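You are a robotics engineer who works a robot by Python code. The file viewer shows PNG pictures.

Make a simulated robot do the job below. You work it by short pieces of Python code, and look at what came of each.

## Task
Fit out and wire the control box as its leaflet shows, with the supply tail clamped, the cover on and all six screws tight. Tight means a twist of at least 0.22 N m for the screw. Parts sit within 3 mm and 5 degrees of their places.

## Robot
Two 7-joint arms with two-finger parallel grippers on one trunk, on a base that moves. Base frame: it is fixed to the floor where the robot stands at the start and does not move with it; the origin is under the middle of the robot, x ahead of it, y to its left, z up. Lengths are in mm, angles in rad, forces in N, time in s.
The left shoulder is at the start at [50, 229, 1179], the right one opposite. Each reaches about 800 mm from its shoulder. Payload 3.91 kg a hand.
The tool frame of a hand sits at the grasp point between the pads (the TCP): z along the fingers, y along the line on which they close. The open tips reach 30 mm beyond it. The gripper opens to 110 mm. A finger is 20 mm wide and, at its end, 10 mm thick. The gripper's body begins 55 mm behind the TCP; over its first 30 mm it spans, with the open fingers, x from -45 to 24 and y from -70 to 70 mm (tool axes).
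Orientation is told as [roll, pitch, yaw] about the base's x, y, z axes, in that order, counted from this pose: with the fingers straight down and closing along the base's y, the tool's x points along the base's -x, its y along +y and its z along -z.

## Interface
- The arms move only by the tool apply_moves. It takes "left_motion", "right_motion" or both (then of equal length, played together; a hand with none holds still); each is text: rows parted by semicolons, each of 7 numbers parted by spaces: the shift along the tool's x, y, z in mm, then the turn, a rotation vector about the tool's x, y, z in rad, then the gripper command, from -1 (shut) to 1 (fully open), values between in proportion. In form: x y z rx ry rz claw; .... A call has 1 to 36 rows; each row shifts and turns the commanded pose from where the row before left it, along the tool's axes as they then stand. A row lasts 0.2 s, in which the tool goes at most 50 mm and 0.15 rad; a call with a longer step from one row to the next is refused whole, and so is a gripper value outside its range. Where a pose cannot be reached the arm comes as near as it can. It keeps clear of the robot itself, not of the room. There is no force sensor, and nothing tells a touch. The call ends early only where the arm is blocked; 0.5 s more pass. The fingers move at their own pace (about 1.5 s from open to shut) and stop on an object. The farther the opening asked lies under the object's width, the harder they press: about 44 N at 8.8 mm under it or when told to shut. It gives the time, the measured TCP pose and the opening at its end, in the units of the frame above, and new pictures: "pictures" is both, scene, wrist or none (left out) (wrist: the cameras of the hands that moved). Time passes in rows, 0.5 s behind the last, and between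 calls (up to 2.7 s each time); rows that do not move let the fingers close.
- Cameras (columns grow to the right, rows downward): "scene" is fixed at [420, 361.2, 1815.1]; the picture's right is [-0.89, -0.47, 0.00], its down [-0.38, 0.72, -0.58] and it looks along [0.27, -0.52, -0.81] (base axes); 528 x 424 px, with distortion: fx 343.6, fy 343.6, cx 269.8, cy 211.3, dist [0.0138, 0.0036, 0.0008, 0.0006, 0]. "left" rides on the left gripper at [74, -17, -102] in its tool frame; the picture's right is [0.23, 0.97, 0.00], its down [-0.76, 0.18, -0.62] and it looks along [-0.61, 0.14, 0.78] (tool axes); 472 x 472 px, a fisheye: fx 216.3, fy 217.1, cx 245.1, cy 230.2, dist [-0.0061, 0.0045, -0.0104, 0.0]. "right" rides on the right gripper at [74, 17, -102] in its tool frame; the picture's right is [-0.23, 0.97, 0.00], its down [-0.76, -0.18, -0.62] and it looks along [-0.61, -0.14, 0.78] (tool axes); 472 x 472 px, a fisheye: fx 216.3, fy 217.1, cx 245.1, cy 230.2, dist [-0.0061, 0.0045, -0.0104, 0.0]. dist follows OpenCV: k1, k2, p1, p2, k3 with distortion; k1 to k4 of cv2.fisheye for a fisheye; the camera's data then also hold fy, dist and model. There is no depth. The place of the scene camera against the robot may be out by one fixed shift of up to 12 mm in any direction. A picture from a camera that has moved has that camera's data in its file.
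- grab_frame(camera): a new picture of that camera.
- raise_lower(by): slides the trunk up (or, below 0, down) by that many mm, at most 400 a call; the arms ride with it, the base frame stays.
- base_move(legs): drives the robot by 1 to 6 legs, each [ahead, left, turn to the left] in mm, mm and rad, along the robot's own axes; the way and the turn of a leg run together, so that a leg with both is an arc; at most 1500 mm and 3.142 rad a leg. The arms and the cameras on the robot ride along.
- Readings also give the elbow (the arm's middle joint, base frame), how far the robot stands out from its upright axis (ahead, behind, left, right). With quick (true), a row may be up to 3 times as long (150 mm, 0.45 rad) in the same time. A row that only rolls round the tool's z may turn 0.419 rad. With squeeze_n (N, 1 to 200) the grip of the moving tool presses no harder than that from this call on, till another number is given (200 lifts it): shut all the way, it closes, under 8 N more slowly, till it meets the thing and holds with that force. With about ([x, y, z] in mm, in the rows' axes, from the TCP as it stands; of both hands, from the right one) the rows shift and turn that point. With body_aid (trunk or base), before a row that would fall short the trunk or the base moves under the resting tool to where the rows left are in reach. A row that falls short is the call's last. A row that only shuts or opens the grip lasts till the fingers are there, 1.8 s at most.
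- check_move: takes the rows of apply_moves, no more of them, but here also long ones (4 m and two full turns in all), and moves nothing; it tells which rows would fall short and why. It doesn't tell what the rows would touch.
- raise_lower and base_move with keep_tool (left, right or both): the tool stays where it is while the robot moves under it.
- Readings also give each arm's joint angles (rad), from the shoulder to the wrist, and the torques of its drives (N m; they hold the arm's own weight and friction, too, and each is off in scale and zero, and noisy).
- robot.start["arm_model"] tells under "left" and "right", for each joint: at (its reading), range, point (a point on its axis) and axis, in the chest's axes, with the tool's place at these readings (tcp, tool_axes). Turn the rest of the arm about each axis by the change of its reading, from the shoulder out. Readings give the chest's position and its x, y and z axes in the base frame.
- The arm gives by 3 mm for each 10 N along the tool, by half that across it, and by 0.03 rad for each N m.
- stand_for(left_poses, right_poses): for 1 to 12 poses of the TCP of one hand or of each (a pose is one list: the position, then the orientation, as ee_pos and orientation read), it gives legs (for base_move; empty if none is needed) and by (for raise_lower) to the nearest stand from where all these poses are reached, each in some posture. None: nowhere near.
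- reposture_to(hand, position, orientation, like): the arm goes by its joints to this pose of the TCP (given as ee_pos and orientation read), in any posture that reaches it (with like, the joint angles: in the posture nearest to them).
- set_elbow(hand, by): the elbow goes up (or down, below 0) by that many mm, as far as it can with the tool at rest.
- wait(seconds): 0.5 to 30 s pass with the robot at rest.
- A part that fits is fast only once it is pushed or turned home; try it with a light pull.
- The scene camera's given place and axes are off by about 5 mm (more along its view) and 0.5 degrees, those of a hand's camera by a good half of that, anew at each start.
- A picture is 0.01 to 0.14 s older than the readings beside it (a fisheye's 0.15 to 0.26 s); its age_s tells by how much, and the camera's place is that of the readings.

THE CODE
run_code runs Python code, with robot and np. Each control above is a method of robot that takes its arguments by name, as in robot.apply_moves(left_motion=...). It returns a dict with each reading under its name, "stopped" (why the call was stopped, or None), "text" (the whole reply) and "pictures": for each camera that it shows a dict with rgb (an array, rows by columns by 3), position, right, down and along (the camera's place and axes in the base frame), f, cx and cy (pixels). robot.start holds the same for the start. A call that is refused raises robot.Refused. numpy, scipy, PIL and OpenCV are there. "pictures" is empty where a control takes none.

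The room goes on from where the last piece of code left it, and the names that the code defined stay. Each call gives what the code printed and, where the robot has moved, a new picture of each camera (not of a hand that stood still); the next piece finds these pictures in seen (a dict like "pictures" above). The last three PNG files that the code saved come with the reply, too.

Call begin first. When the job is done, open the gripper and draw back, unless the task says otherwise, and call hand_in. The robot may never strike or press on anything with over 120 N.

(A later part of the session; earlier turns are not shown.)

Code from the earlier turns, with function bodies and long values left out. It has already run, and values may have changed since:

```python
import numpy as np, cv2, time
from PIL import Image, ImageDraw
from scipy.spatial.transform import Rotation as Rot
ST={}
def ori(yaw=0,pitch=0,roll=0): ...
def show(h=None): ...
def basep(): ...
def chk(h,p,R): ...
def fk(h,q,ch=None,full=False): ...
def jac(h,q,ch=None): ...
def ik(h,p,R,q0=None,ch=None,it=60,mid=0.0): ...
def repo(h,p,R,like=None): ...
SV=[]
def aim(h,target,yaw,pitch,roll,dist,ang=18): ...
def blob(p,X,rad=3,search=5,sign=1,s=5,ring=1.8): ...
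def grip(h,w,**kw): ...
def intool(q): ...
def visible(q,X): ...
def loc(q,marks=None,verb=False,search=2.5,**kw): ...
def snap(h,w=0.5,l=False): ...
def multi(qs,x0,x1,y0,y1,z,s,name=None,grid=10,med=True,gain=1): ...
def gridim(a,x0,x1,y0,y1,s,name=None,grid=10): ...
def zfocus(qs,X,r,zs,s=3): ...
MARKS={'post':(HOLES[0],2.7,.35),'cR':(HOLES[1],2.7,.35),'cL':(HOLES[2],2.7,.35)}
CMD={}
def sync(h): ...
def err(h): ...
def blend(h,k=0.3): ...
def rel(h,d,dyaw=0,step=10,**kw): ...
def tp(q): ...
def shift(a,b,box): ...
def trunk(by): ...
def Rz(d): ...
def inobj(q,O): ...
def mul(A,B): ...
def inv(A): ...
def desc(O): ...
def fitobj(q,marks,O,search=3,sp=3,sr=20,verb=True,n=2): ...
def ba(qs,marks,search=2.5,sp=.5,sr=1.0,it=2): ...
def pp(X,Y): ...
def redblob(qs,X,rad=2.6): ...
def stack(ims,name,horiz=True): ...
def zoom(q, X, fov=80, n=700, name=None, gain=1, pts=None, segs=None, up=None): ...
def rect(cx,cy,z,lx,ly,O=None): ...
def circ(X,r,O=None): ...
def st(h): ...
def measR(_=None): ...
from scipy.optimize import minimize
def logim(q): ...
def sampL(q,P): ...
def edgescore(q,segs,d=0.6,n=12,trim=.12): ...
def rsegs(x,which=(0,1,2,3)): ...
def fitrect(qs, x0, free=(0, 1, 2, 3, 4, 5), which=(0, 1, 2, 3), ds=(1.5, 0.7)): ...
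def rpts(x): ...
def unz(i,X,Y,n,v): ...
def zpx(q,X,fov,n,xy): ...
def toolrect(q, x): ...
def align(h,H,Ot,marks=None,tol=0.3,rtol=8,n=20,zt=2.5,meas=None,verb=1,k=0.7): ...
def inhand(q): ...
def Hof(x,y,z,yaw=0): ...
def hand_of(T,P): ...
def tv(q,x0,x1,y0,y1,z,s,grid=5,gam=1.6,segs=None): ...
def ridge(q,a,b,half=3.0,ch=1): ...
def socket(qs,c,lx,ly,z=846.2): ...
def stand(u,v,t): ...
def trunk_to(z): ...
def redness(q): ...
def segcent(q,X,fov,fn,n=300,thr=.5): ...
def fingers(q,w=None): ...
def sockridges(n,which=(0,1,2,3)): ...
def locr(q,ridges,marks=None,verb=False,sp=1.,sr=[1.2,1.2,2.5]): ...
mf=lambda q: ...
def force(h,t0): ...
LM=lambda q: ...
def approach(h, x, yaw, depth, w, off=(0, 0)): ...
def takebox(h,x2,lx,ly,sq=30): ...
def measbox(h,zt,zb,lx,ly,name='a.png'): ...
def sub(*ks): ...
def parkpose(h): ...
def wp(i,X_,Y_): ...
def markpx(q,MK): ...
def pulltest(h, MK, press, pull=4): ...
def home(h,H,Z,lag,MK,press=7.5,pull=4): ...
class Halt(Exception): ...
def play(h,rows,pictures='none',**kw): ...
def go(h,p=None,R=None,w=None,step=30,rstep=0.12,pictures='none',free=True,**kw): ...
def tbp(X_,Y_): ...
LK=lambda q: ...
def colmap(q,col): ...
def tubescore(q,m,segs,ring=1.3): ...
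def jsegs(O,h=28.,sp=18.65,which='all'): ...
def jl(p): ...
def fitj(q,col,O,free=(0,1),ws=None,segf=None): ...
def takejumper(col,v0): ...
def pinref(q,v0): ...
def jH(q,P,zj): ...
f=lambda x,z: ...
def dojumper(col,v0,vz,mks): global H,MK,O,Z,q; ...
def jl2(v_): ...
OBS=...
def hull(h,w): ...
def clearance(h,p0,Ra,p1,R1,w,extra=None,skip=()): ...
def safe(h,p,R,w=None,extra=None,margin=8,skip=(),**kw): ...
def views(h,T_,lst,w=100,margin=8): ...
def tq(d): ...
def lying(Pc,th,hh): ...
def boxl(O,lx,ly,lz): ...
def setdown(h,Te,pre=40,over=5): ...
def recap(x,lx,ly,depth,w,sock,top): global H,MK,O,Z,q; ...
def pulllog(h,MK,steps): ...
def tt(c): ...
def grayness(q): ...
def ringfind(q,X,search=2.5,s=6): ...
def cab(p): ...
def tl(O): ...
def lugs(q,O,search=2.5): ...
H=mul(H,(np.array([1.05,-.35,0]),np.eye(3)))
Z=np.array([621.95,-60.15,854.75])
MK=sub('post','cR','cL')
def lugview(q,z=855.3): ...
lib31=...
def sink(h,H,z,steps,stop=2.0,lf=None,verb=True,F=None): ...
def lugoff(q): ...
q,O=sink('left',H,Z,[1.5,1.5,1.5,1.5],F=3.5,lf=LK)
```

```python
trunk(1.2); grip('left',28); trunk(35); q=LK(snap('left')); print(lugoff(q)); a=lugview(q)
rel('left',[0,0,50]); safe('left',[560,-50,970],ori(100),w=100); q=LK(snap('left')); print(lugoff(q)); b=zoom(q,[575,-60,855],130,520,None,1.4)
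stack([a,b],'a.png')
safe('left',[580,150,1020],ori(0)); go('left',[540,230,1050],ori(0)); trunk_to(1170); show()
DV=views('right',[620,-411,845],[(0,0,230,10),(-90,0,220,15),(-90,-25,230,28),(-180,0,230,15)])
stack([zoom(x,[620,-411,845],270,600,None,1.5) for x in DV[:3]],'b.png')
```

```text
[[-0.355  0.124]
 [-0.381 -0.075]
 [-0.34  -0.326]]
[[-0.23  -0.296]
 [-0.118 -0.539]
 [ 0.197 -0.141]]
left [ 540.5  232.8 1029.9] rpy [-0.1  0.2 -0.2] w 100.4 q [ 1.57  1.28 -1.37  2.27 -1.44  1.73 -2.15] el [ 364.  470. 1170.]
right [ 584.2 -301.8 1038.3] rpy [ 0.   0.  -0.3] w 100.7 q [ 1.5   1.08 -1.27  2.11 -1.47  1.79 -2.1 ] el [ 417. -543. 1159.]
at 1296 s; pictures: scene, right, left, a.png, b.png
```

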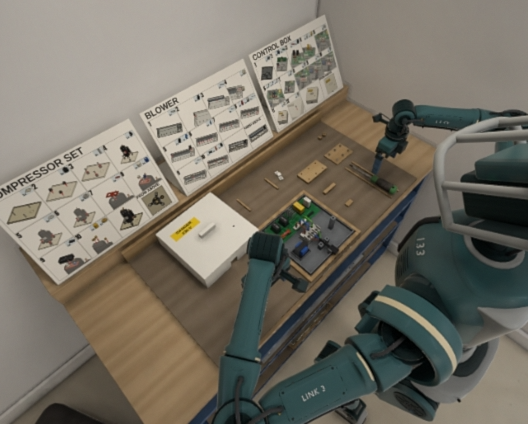

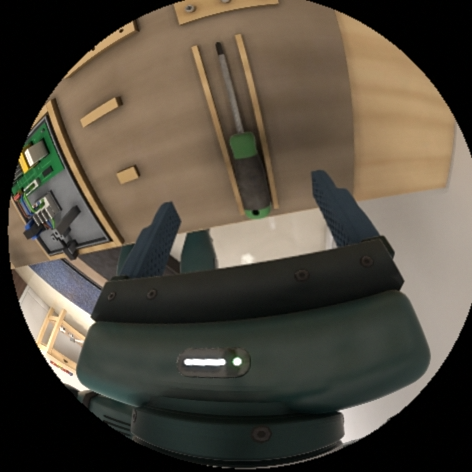

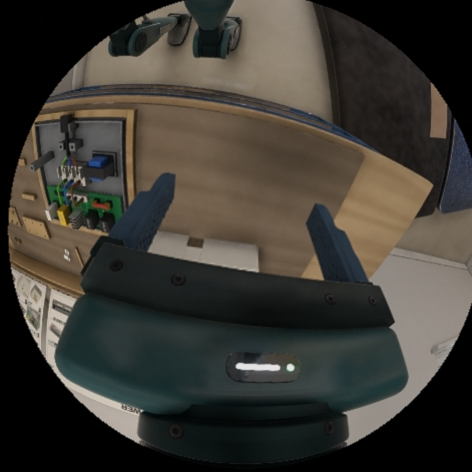

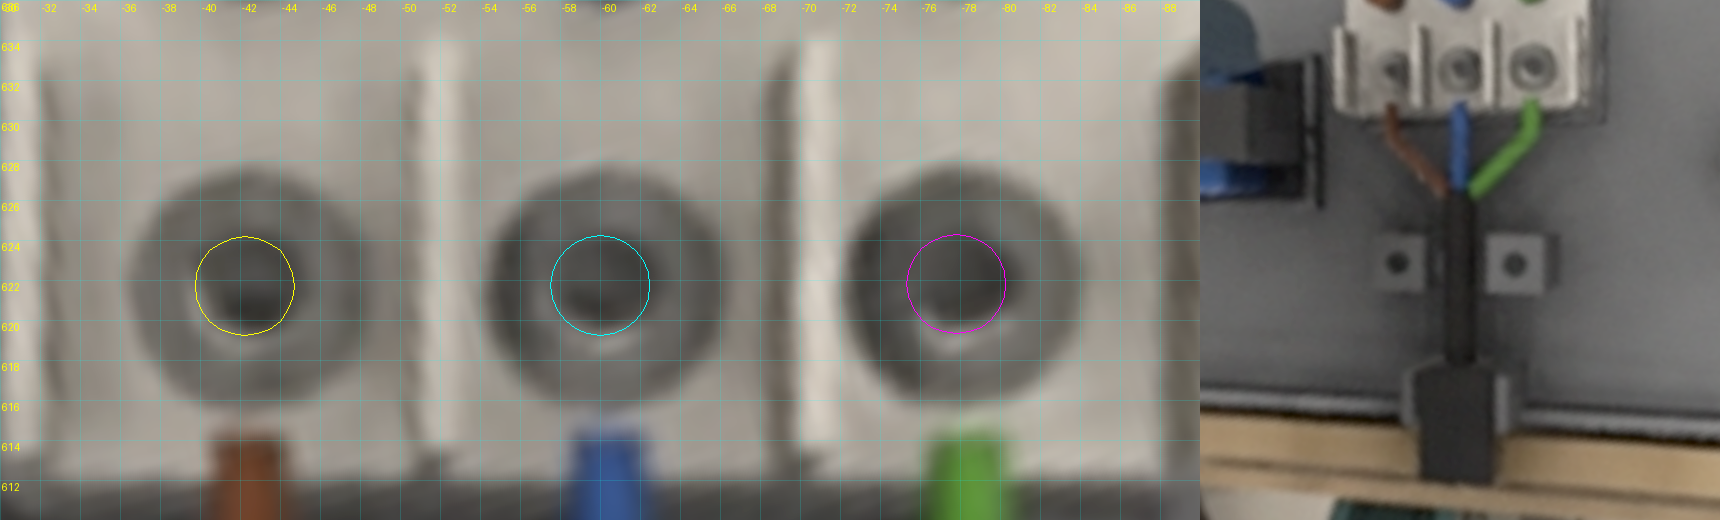

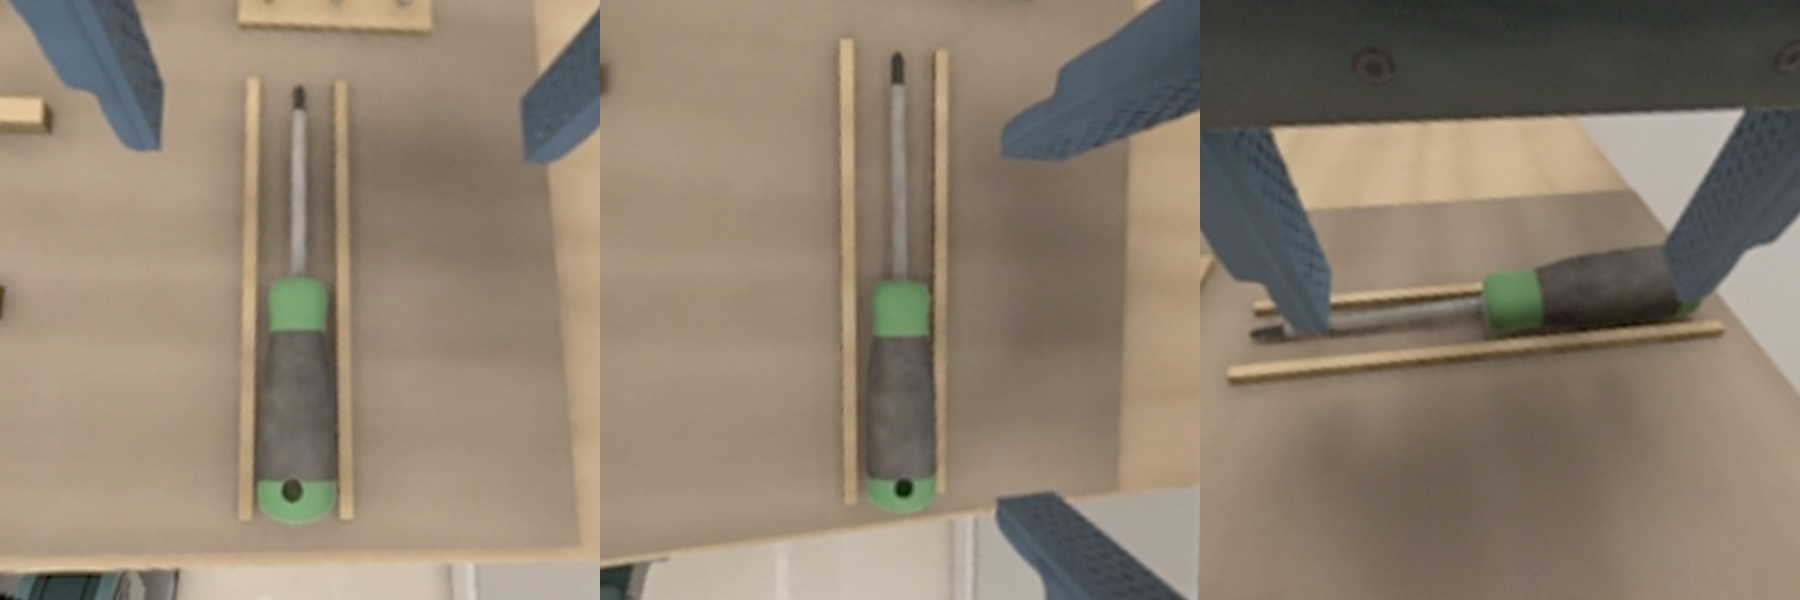

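```python
Xd=[620,-411,845]
a=stack([tv(DV[1],500,745,-445,-378,847,5.5,10,1.5),tv(DV[3],500,745,-445,-378,847,5.5,10,1.5),tv(DV[0],500,745,-445,-378,847,5.5,10,1.5)],'a.png')
gm=[cv2.GaussianBlur(np.log(x['rgb'].astype(np.float32)[...,2]+10)-np.log(x['rgb'].astype(np.float32)[...,0]+10),(0,0),.6) for x in DV]
def shaft(p): return [(np.array([635,p[0],p[1]]),np.array([712,p[2],p[3]]),3.)]
x0=np.array([-411,846,-411,846.]); so=minimize(lambda p:-sum(tubescore(x,m,shaft(p)) for x,m in zip(DV,gm)),x0,method='Nelder-Mead',options=dict(initial_simplex=np.vstack([x0,x0+2*np.eye(4)]))); print('shaft',so.x)
def hand_(p): return [(np.array([535,p[0],p[1]]),np.array([565,p[0],p[1]]),p[2])]
x0=np.array([-411,847,15.]); so=minimize(lambda p:-sum(tubescore(x,m,hand_(p)) for x,m in zip(DV,gm)),x0,method='Nelder-Mead',options=dict(initial_simplex=np.vstack([x0,x0+1.5*np.eye(3)]))); print('handle',so.x)
for v_ in(-388,-433): print('rail',fitrect(DV,[680,v_,0,100,6,838],free=(1,4,5),which=(1,3)))
trunk_to(1130); safe('right',[700,-420,950],ori(-90)); OBS['table']=(490,1100,-760,700,848)
SCV=views('right',[795,-430,845],[(-90,-10,180,20),(-20,-20,185,22),(-20,-45,190,36)],w=100); show('right')
stack([zoom(x,[780,-430,845],60,560,None,1.3) for x in SCV],'b.png')
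```

```text
shaft [-411.286  844.558 -411.448  840.217]
handle [-409.531  847.245   16.518]
rail [ 680.    -388.791    0.     100.       5.931  837.531]
rail [ 680.    -432.601    0.     100.       5.98   837.705]
skip -20 [ 740. -402.  857.] too close (-19.4, 'table')
right [ 777.  -426.7  911.6] rpy [  0.2 -20.2 -20.3] w 100.7 q [ 1.37  0.98 -1.41  1.47 -1.94  1.32 -2.28] el [ 443. -525. 1095.]
at 1305 s; pictures: scene, right, left, a.png, b.png
```

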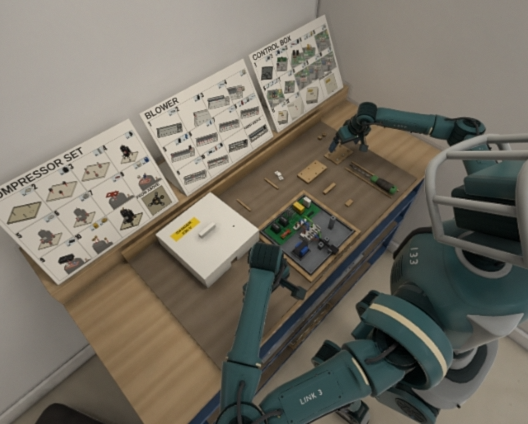

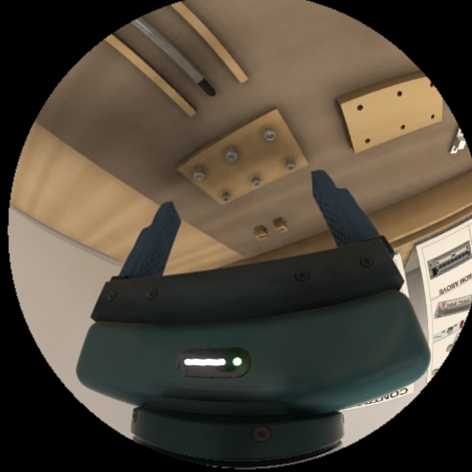

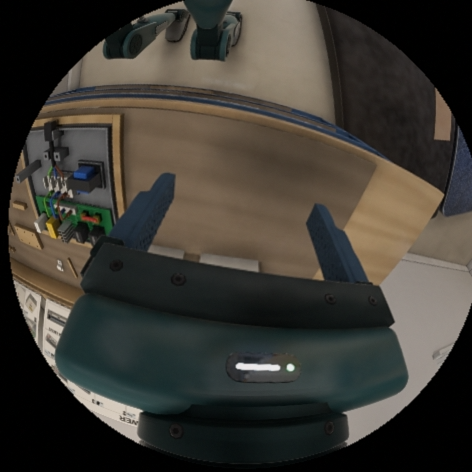

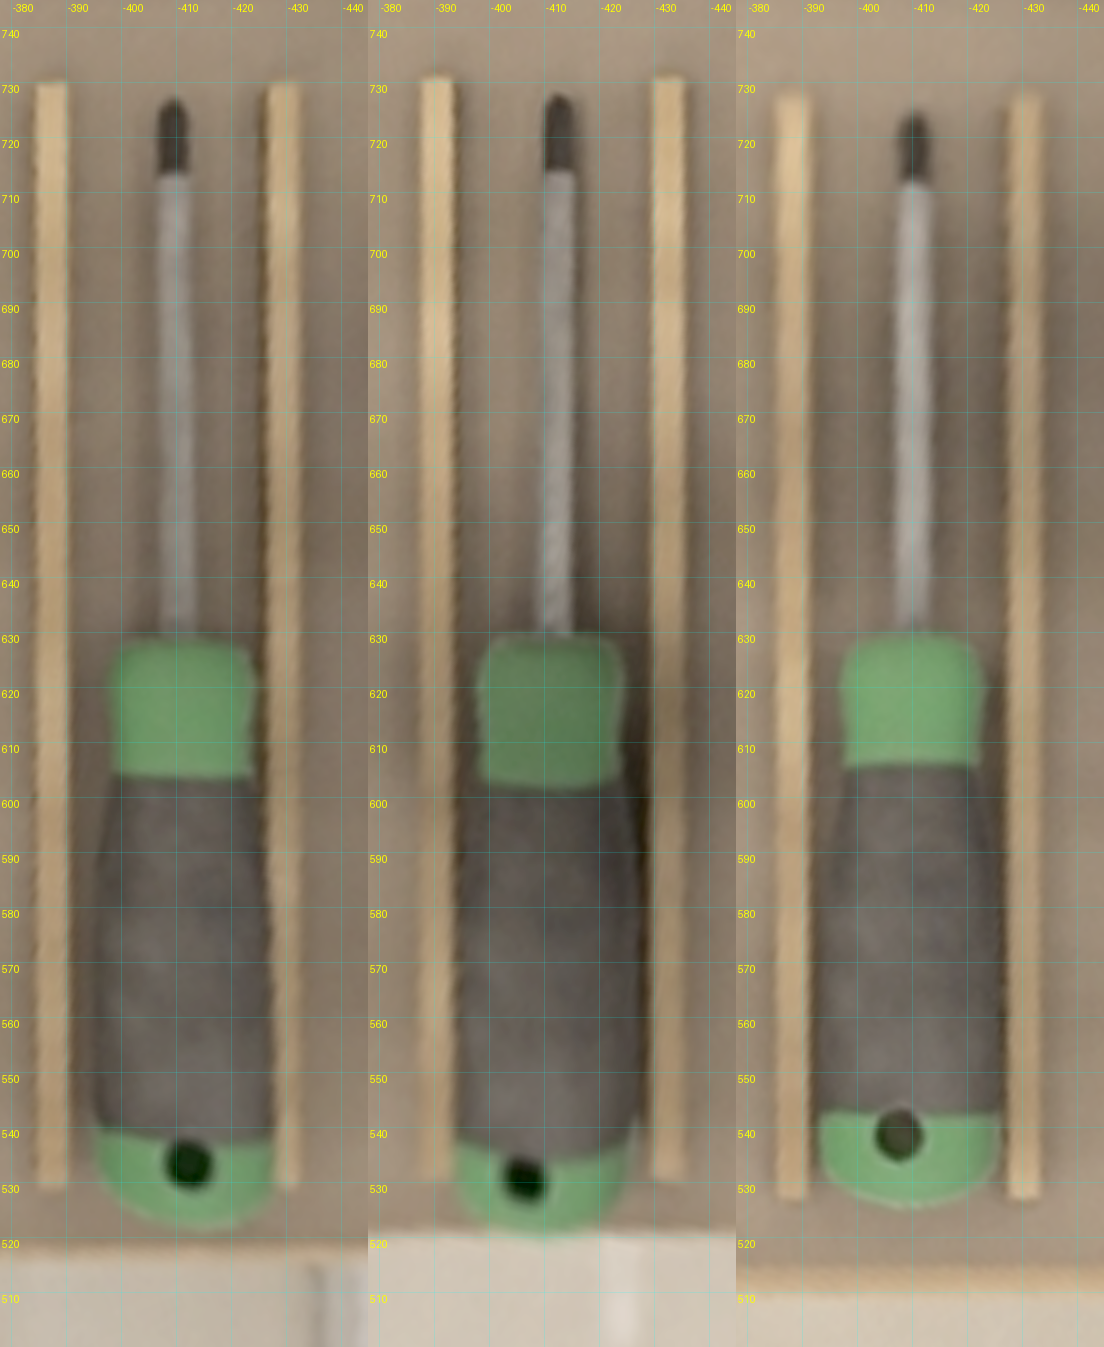

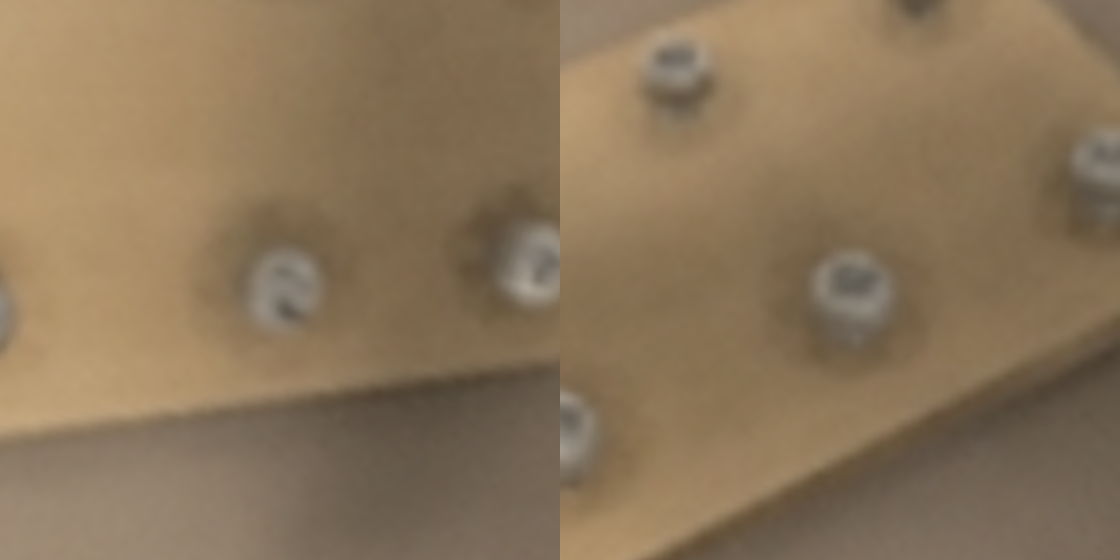

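```python
import inspect
show('right'); show('left')
print(ST['right_joint angles'])
print(type(SCV),len(SCV),type(SV),len(SV))
q=snap('right')
Image.fromarray(q['rgb']).resize((944,944),Image.LANCZOS).save('a.png')
im=zoom(q,(800,-431,845),fov=70,n=900,name='b.png')
print(q['position'])
for x in SCV: print(x['position'].round(1))
for x in SV: print(x['position'].round(1))
```

```text
right [ 777.  -426.7  911.6] rpy [  0.2 -20.2 -20.3] w 100.7 q [ 1.37  0.98 -1.41  1.47 -1.94  1.32 -2.28] el [ 443. -525. 1095.]
left [540.4 233.1 990.9] rpy [-0.2  0.1 -0.1] w 100.4 q [ 1.56  1.28 -1.37  2.27 -1.44  1.72 -2.15] el [ 363.  472. 1134.]
[1.37, 0.981, -1.408, 1.47, -1.944, 1.318, -2.276]
<class 'list'> 2 <class 'list'> 6
[ 685.317 -371.643  983.113]
[ 811.2 -339.  1002.3]
[ 685.3 -371.5  983.2]
[ 800.5 -432.4 1055.6]
[ 657.3 -429.6 1054.8]
[ 780.2 -241.9 1046.3]
[ 827.6 -120.  1048. ]
[ 657.1 -274.6 1043.2]
[ 609.2  -52.  1063.1]
at 1305 s; pictures: scene, a.png, b.png
```

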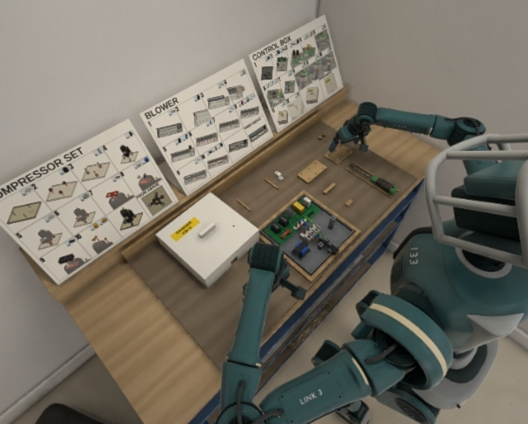

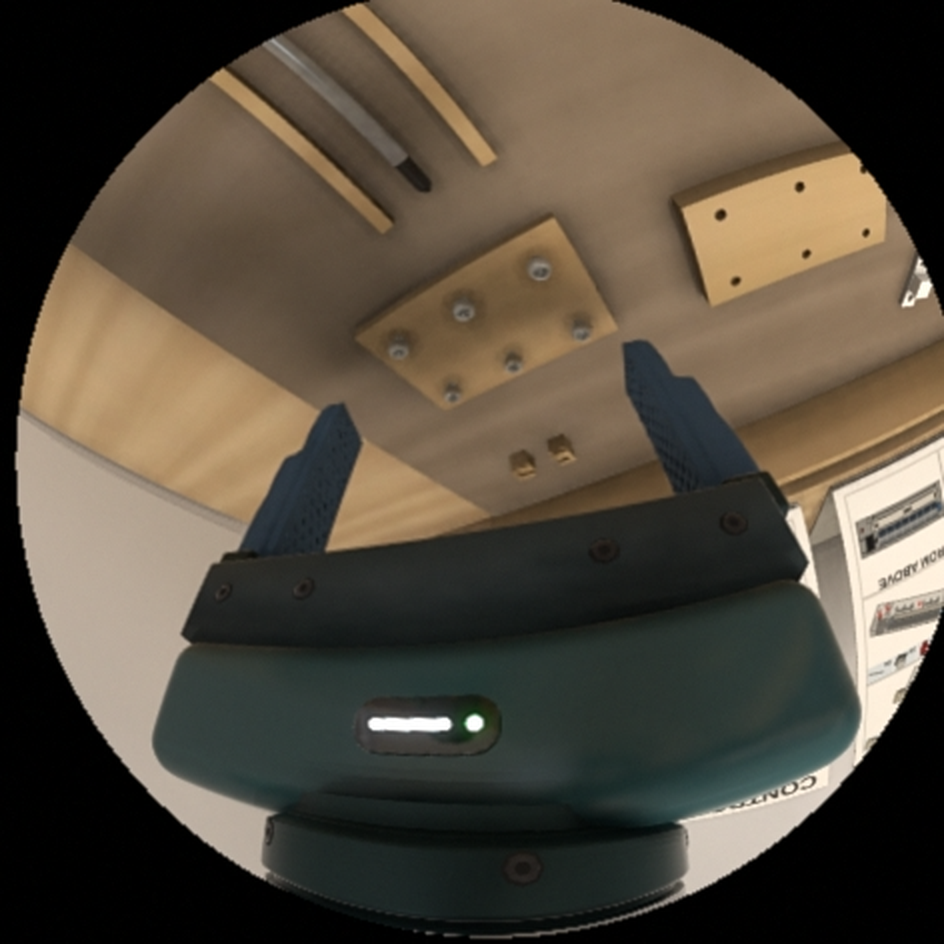

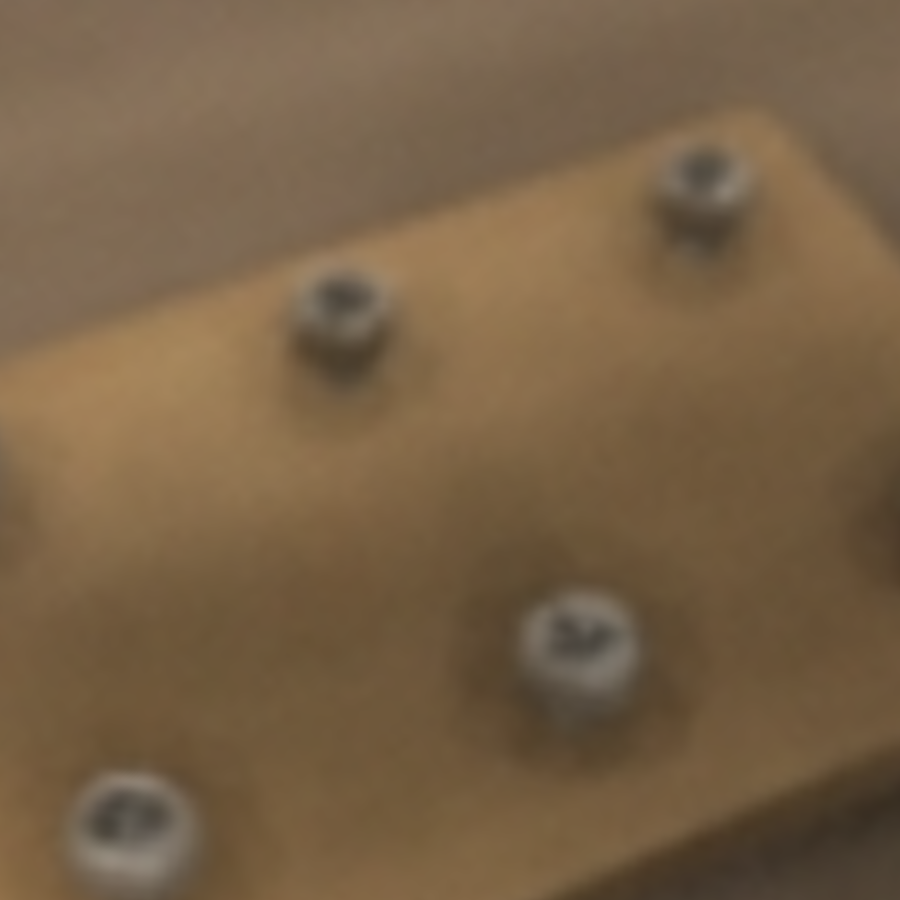

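```python
for T_,a in [((779,-431,846),(0,-42,88,-12)),((779,-431,846),(25,-42,88,-12)),((725,-411,838),(0,-42,95,-12))]:
    p,R=aim('right',T_,a[0],a[1],0,a[2],a[3])
    print(p.round(1), chk('right',p,R))
```

```text
[ 857.9 -452.1  895.6] every row is in reach
[ 859.4 -416.8  895.6] right hand would fall short: row 4 (row 4: joint 7 at its end (1 is at the shoulder); short by 22.0 mm and 0.227 rad; another posture of the arm reaches the last pose; with body_aid the robot looks for a place from which the rows are in reach)
[ 800.4 -432.4  893.7] every row is in reach
at 1305 s; pictures: scene
```

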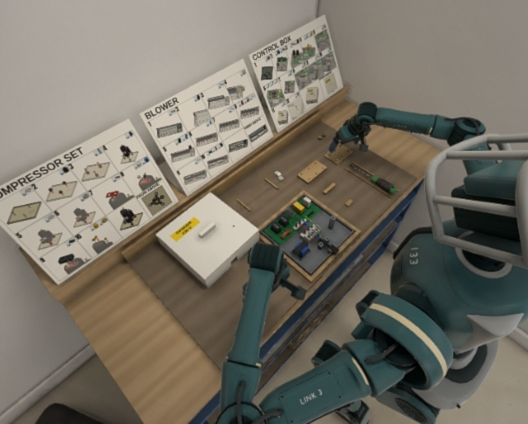

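```python
CV=[]
p,R=aim('right',(779,-431,846),0,-42,0,88,-12)
safe('right',p,R,w=100)
q=snap('right'); CV.append(q)
i1=zoom(q,(779,-431,846),fov=30,n=600,gain=1.5)
p,R=aim('right',(725,-411,838),0,-42,0,95,-12)
safe('right',p,R,w=100)
q=snap('right'); CV.append(q)
i2=zoom(q,(722,-411,838),fov=30,n=600,gain=2)
stack([i1,i2],'a.png')
stack([Image.fromarray(c['rgb']).resize((708,708),Image.LANCZOS) for c in CV],'b.png')
```

```text
at 1309 s; pictures: scene, right, a.png, b.png
```

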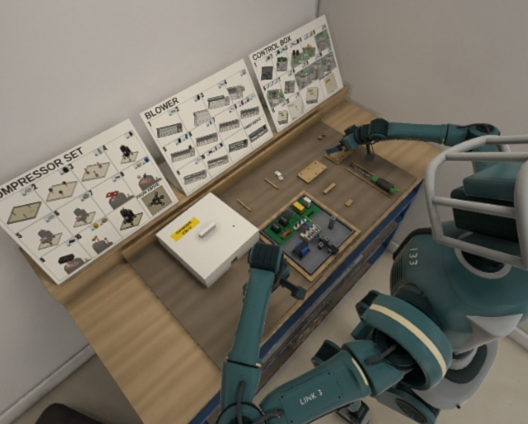

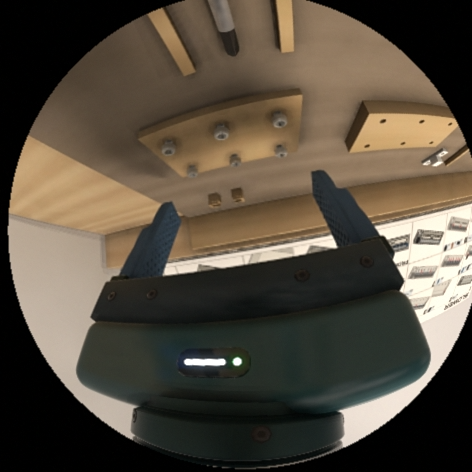

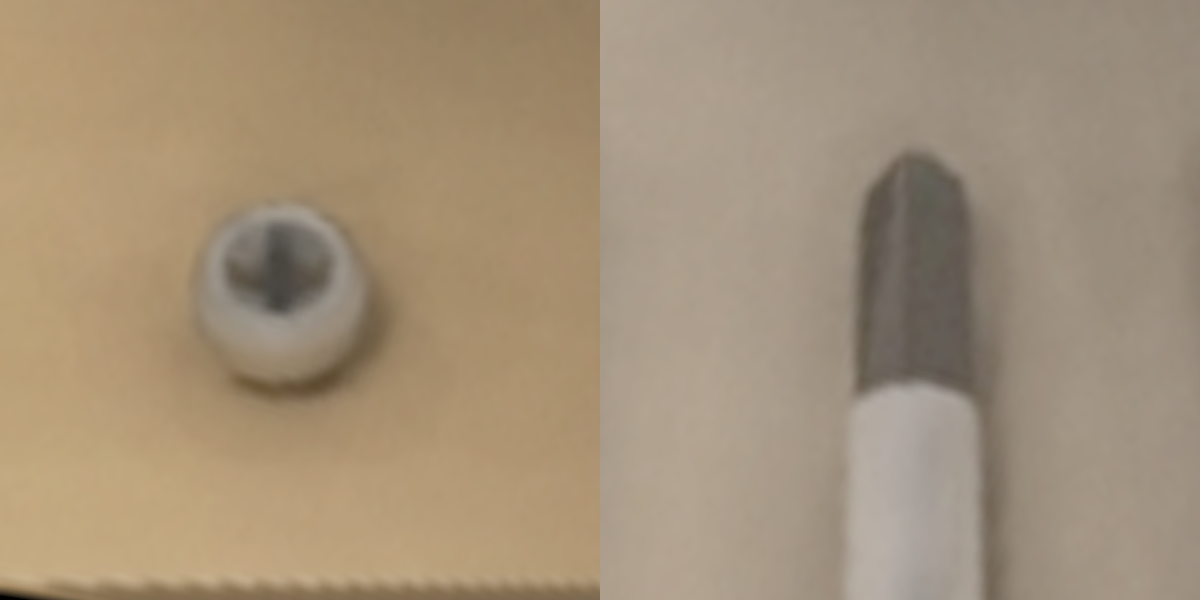

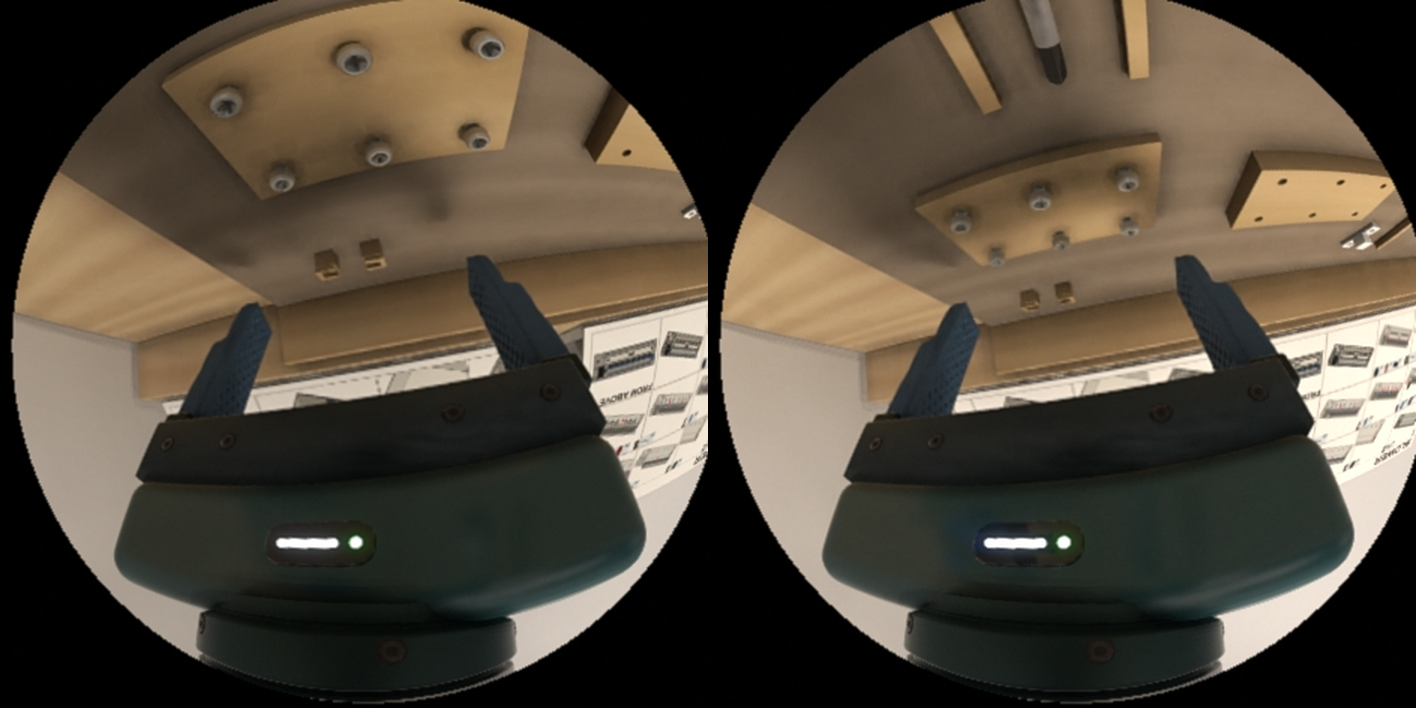

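```python
print(MARKS['post'],MARKS['cR'],MARKS['d4'])
print(MK.keys())
Q6=CV+SCV
ims=[tv(q,755,845,-490,-370,846,6,grid=5) for q in Q6]
stack(ims[:2],'a.png'); stack(ims[2:],'b.png')
```

```text
(array([ 599.286, -129.836,  896.399]), 2.7, 0.35) (array([574.315, -75.245, 860.184]), 2.7, 0.35) (array([694.422, -98.886, 844.6  ]), 1.3, -0.2)
dict_keys(['post', 'cR', 'cL'])
at 1309 s; pictures: a.png, b.png
```

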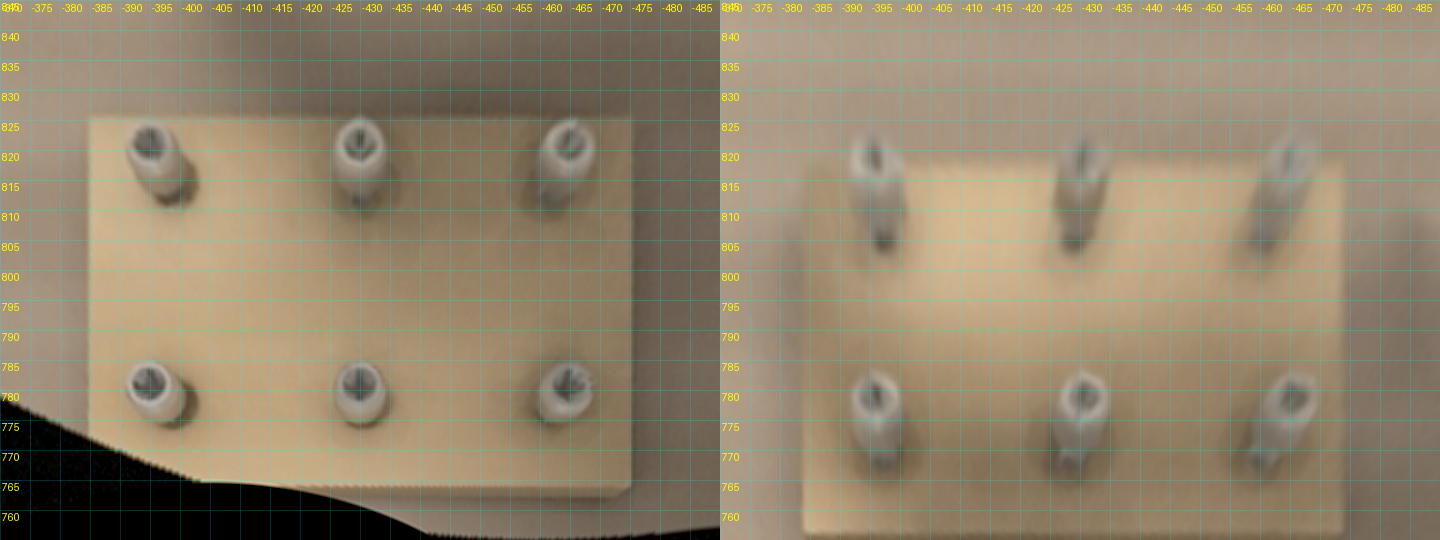

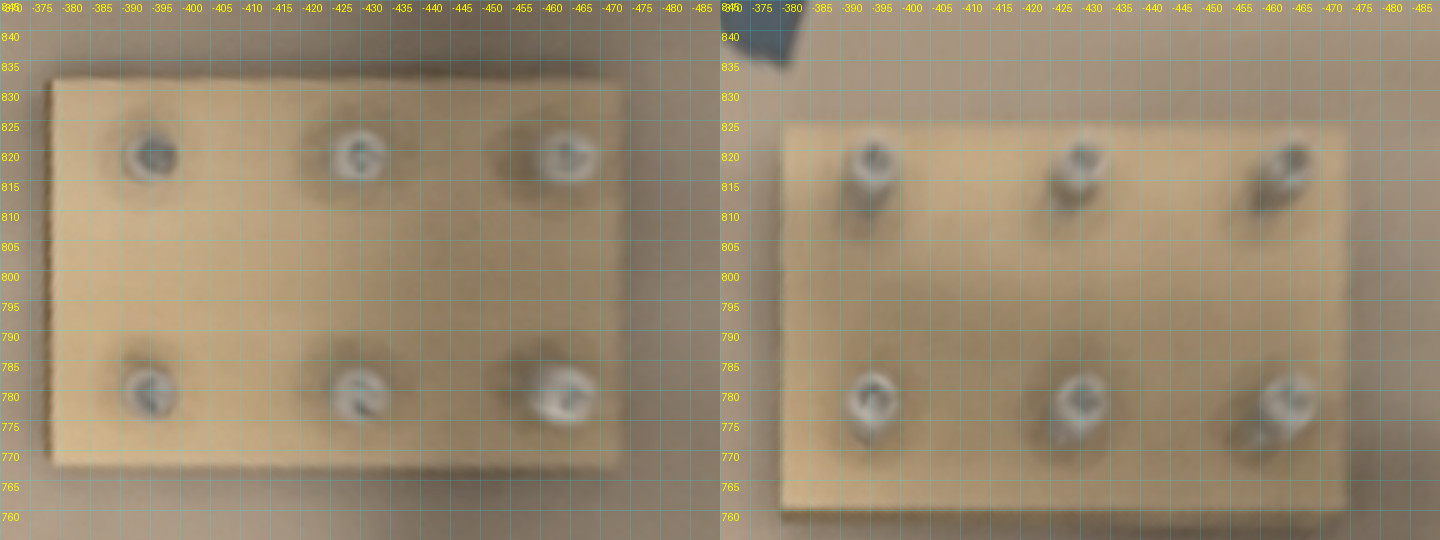

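```python
SCR={f'{a}{b}':np.array([u,v,846.]) for a,u in (('n',779.5),('f',819.5)) for b,v in ((0,-395.3),(1,-430.3),(2,-465.3))}
print(ST['trunk travel left (down, up)'],ST['stands out'],ST['chest position'])
HV=[]
for T_,a in [((560,-410,850),(0,-20,150,0)),((560,-410,850),(-60,-30,150,0))]:
    p,R=aim('right',T_,a[0],a[1],0,a[2]+15,a[3])
    print(p.round(1), chk('right',p,R))
print(Rot.from_matrix(ori(-180,90)).as_rotvec(), ori(-180,90).round(2))
```

```text
[-350.0, 153.0] [621.0, 295.0, 584.0, 562.0] [183.3, -106.5, 1129.5]
[ 608.  -427.   934.5] every row is in reach
[ 561.6 -446.7  941.6] every row is in reach
[-2.221 -0.    -2.221] [[ 0.  0.  1.]
 [ 0. -1.  0.]
 [ 1.  0. -0.]]
at 1309 s; pictures: scene
```

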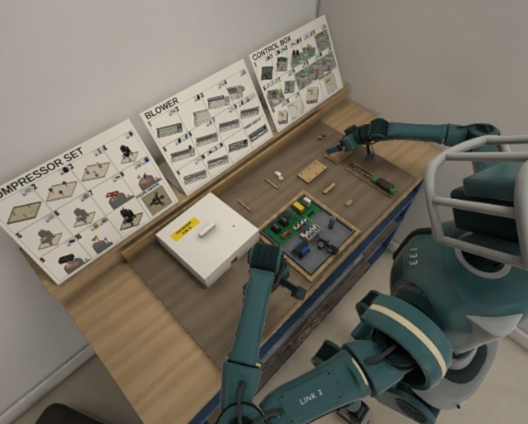

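```python
OBS['driver']=(520,640,-430,-390,866)
safe('right',(790,-432,950),ori(0,-25),w=100)
for T_,a in [((545,-410,850),(0,-10,160,0)),((545,-410,850),(-60,-25,165,0))]:
    p,R=aim('right',T_,a[0],a[1],0,a[2],a[3])
    safe('right',p,R,w=100)
    HV.append(snap('right'))
stack([Image.fromarray(c['rgb']).resize((708,708),Image.LANCZOS) for c in HV],'a.png')
stack([tv(q,470,650,-470,-350,832,5,grid=10) for q in HV],'b.png')
for q in HV: print(q['position'])
```

```text
[ 517.148 -406.77  1009.383]
[ 512.652 -348.698 1000.569]
at 1315 s; pictures: scene, right, a.png, b.png
```

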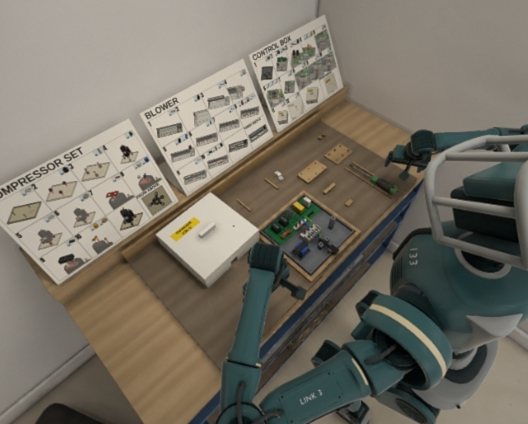

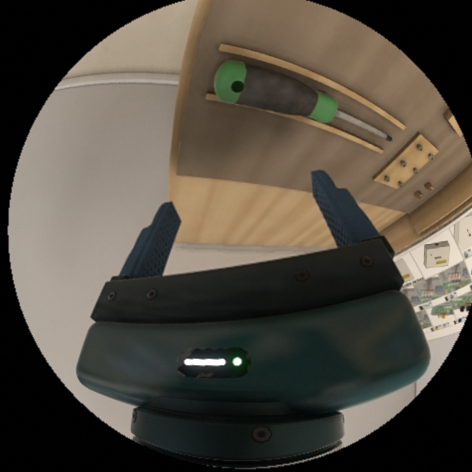

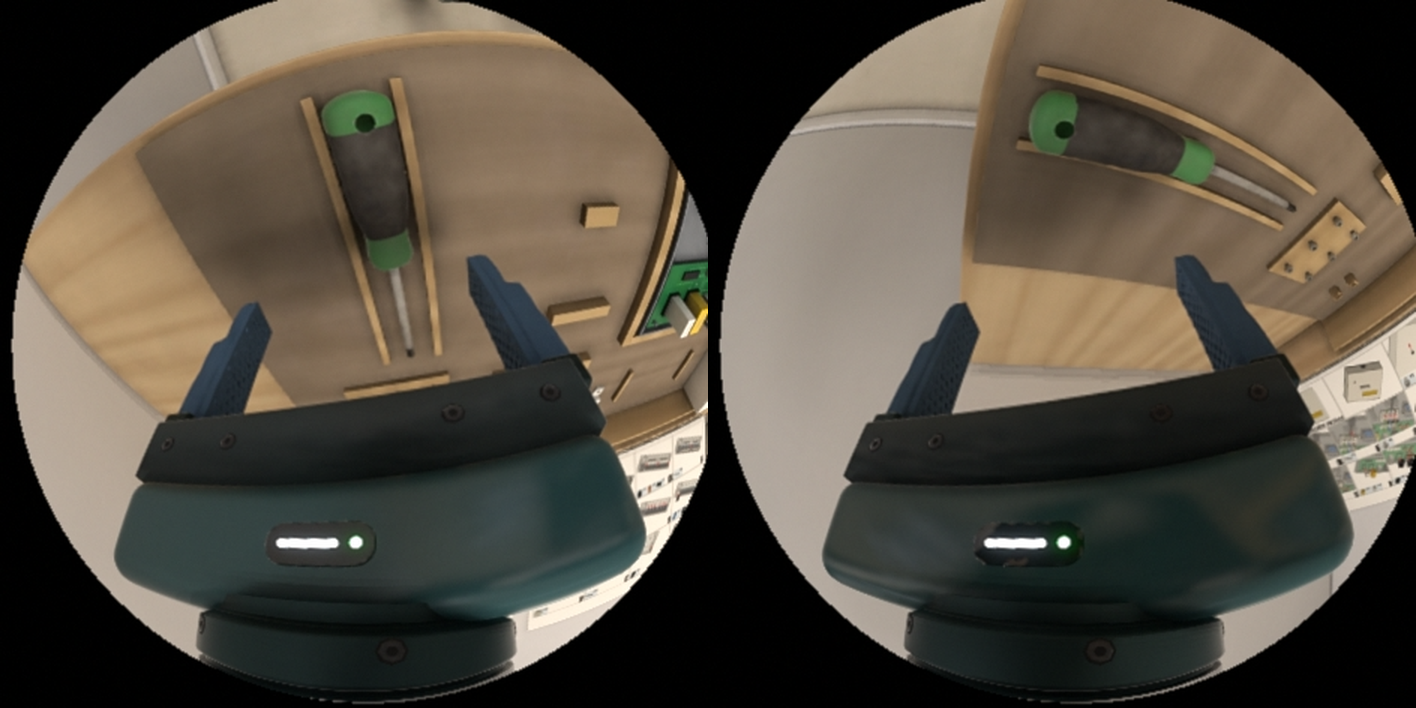

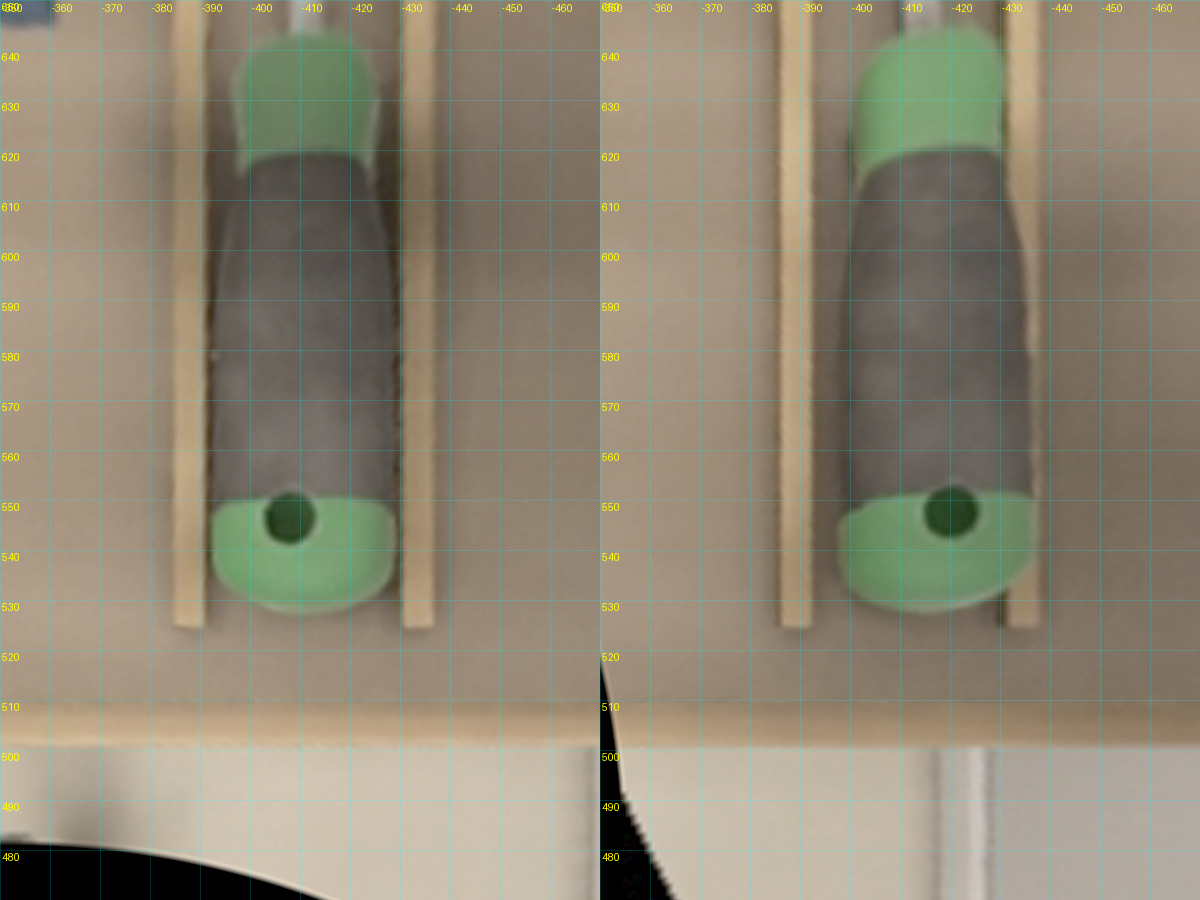

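```python
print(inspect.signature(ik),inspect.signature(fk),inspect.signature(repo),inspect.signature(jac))
safe('right',(560,-330,1000),ori(-40,0),w=100)
trunk_to(1175)
go('right',*parkpose('right'))
stand(40,-90,0)
show('right'); show('left'); print(basep())
print(chk('right',(440,-410,1000),ori(-120,0)))
```

```text
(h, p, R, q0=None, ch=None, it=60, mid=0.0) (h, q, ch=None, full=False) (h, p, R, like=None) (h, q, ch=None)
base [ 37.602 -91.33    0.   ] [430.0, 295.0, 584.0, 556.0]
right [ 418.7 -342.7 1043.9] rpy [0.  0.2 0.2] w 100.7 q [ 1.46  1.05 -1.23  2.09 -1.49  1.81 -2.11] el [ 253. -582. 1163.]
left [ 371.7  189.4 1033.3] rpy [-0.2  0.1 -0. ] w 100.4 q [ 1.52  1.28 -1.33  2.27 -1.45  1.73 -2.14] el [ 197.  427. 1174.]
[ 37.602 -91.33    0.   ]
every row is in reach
at 1321 s; pictures: scene, right, left
```

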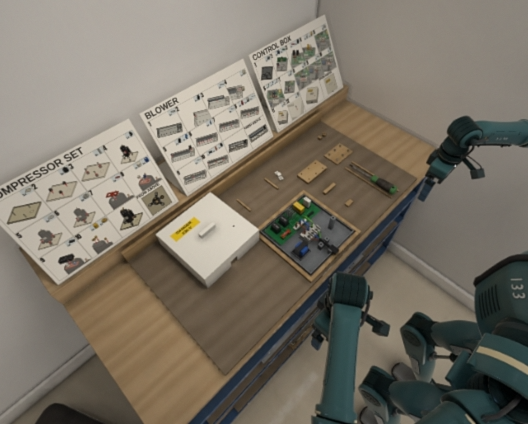

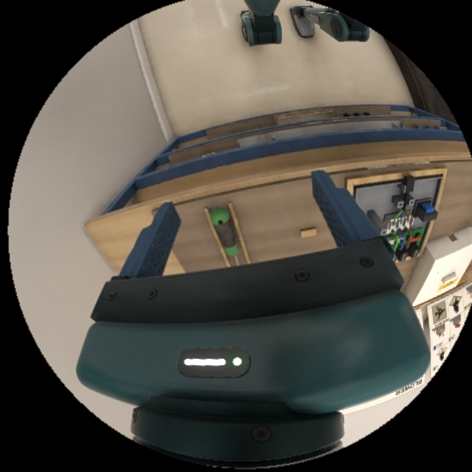

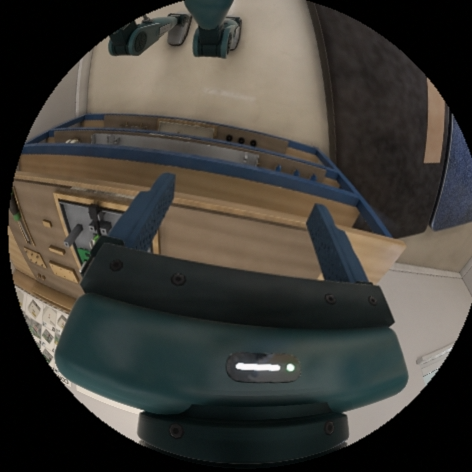

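```python
go('right',(430,-400,1040),ori(-90,0))
go('right',(440,-410,1040),ori(-180,0)); show('right')
trunk_to(1120)
go('right',(470,-410,960),ori(-180,45)); show('right')
print(chk('right',(470,-410,930),ori(-180,86.2)))
```

```text
right [ 440.1 -408.5 1039.5] rpy [  -0.2   -0.1 -179.7] w 100.7 q [ 1.44  1.19 -1.24  1.98 -1.52  1.78  0.78] el [ 217. -603. 1165.]
right [ 469.8 -408.1  960.7] rpy [  0.   45.2 180. ] w 100.7 q [ 1.23  1.48 -1.31  2.38 -2.33  1.08  1.08] el [ 131. -627. 1104.]
every row is in reach
at 1330 s; pictures: scene, right, left
```

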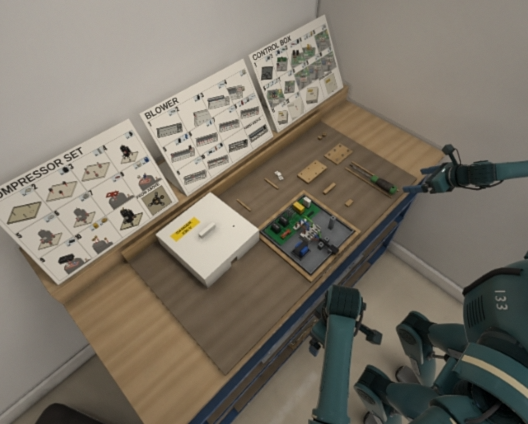

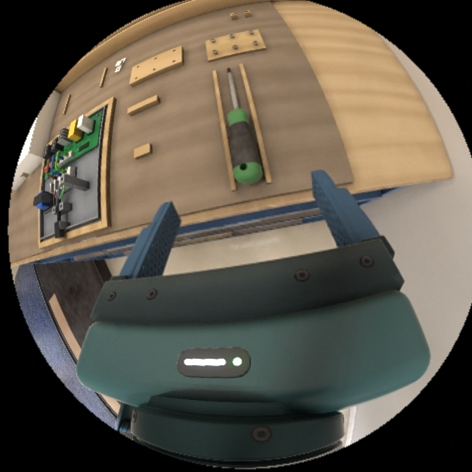

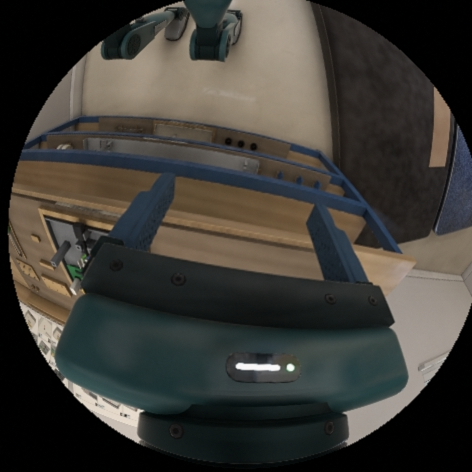

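```python
RD=ori(-180,86.2)
go('right',(470,-410.5,930),RD); show('right')
qa=snap('right')
print(chk('right',(450,-410.5,857),RD), chk('right',(552,-410.5,851),RD))
go('right',(450,-410.5,857),RD,w=70); show('right')
qb=snap('right')
stack([zoom(q,(560,-410.5,848),fov=70,n=700,gain=1.4) for q in (qa,qb)],'a.png')
print(qa['position'],qb['position'])
```

```text
right [ 469.3 -409.4  927.9] rpy [   0.8   86.2 -179.2] w 100.7 q [-0.32  0.13  0.3   2.33 -2.65  0.56 -0.23] el [  10. -367.  820.]
every row is in reach every row is in reach
right [ 451.1 -407.5  857.6] rpy [   2.1   86.2 -177.9] w 70.2 q [-0.47  0.16  0.23  2.18 -2.51  0.26 -0.38] el [ -33. -373.  838.]
[ 371.387 -429.22  1009.565] [ 353.567 -427.972  938.838]
at 1337 s; pictures: scene, right, a.png
```

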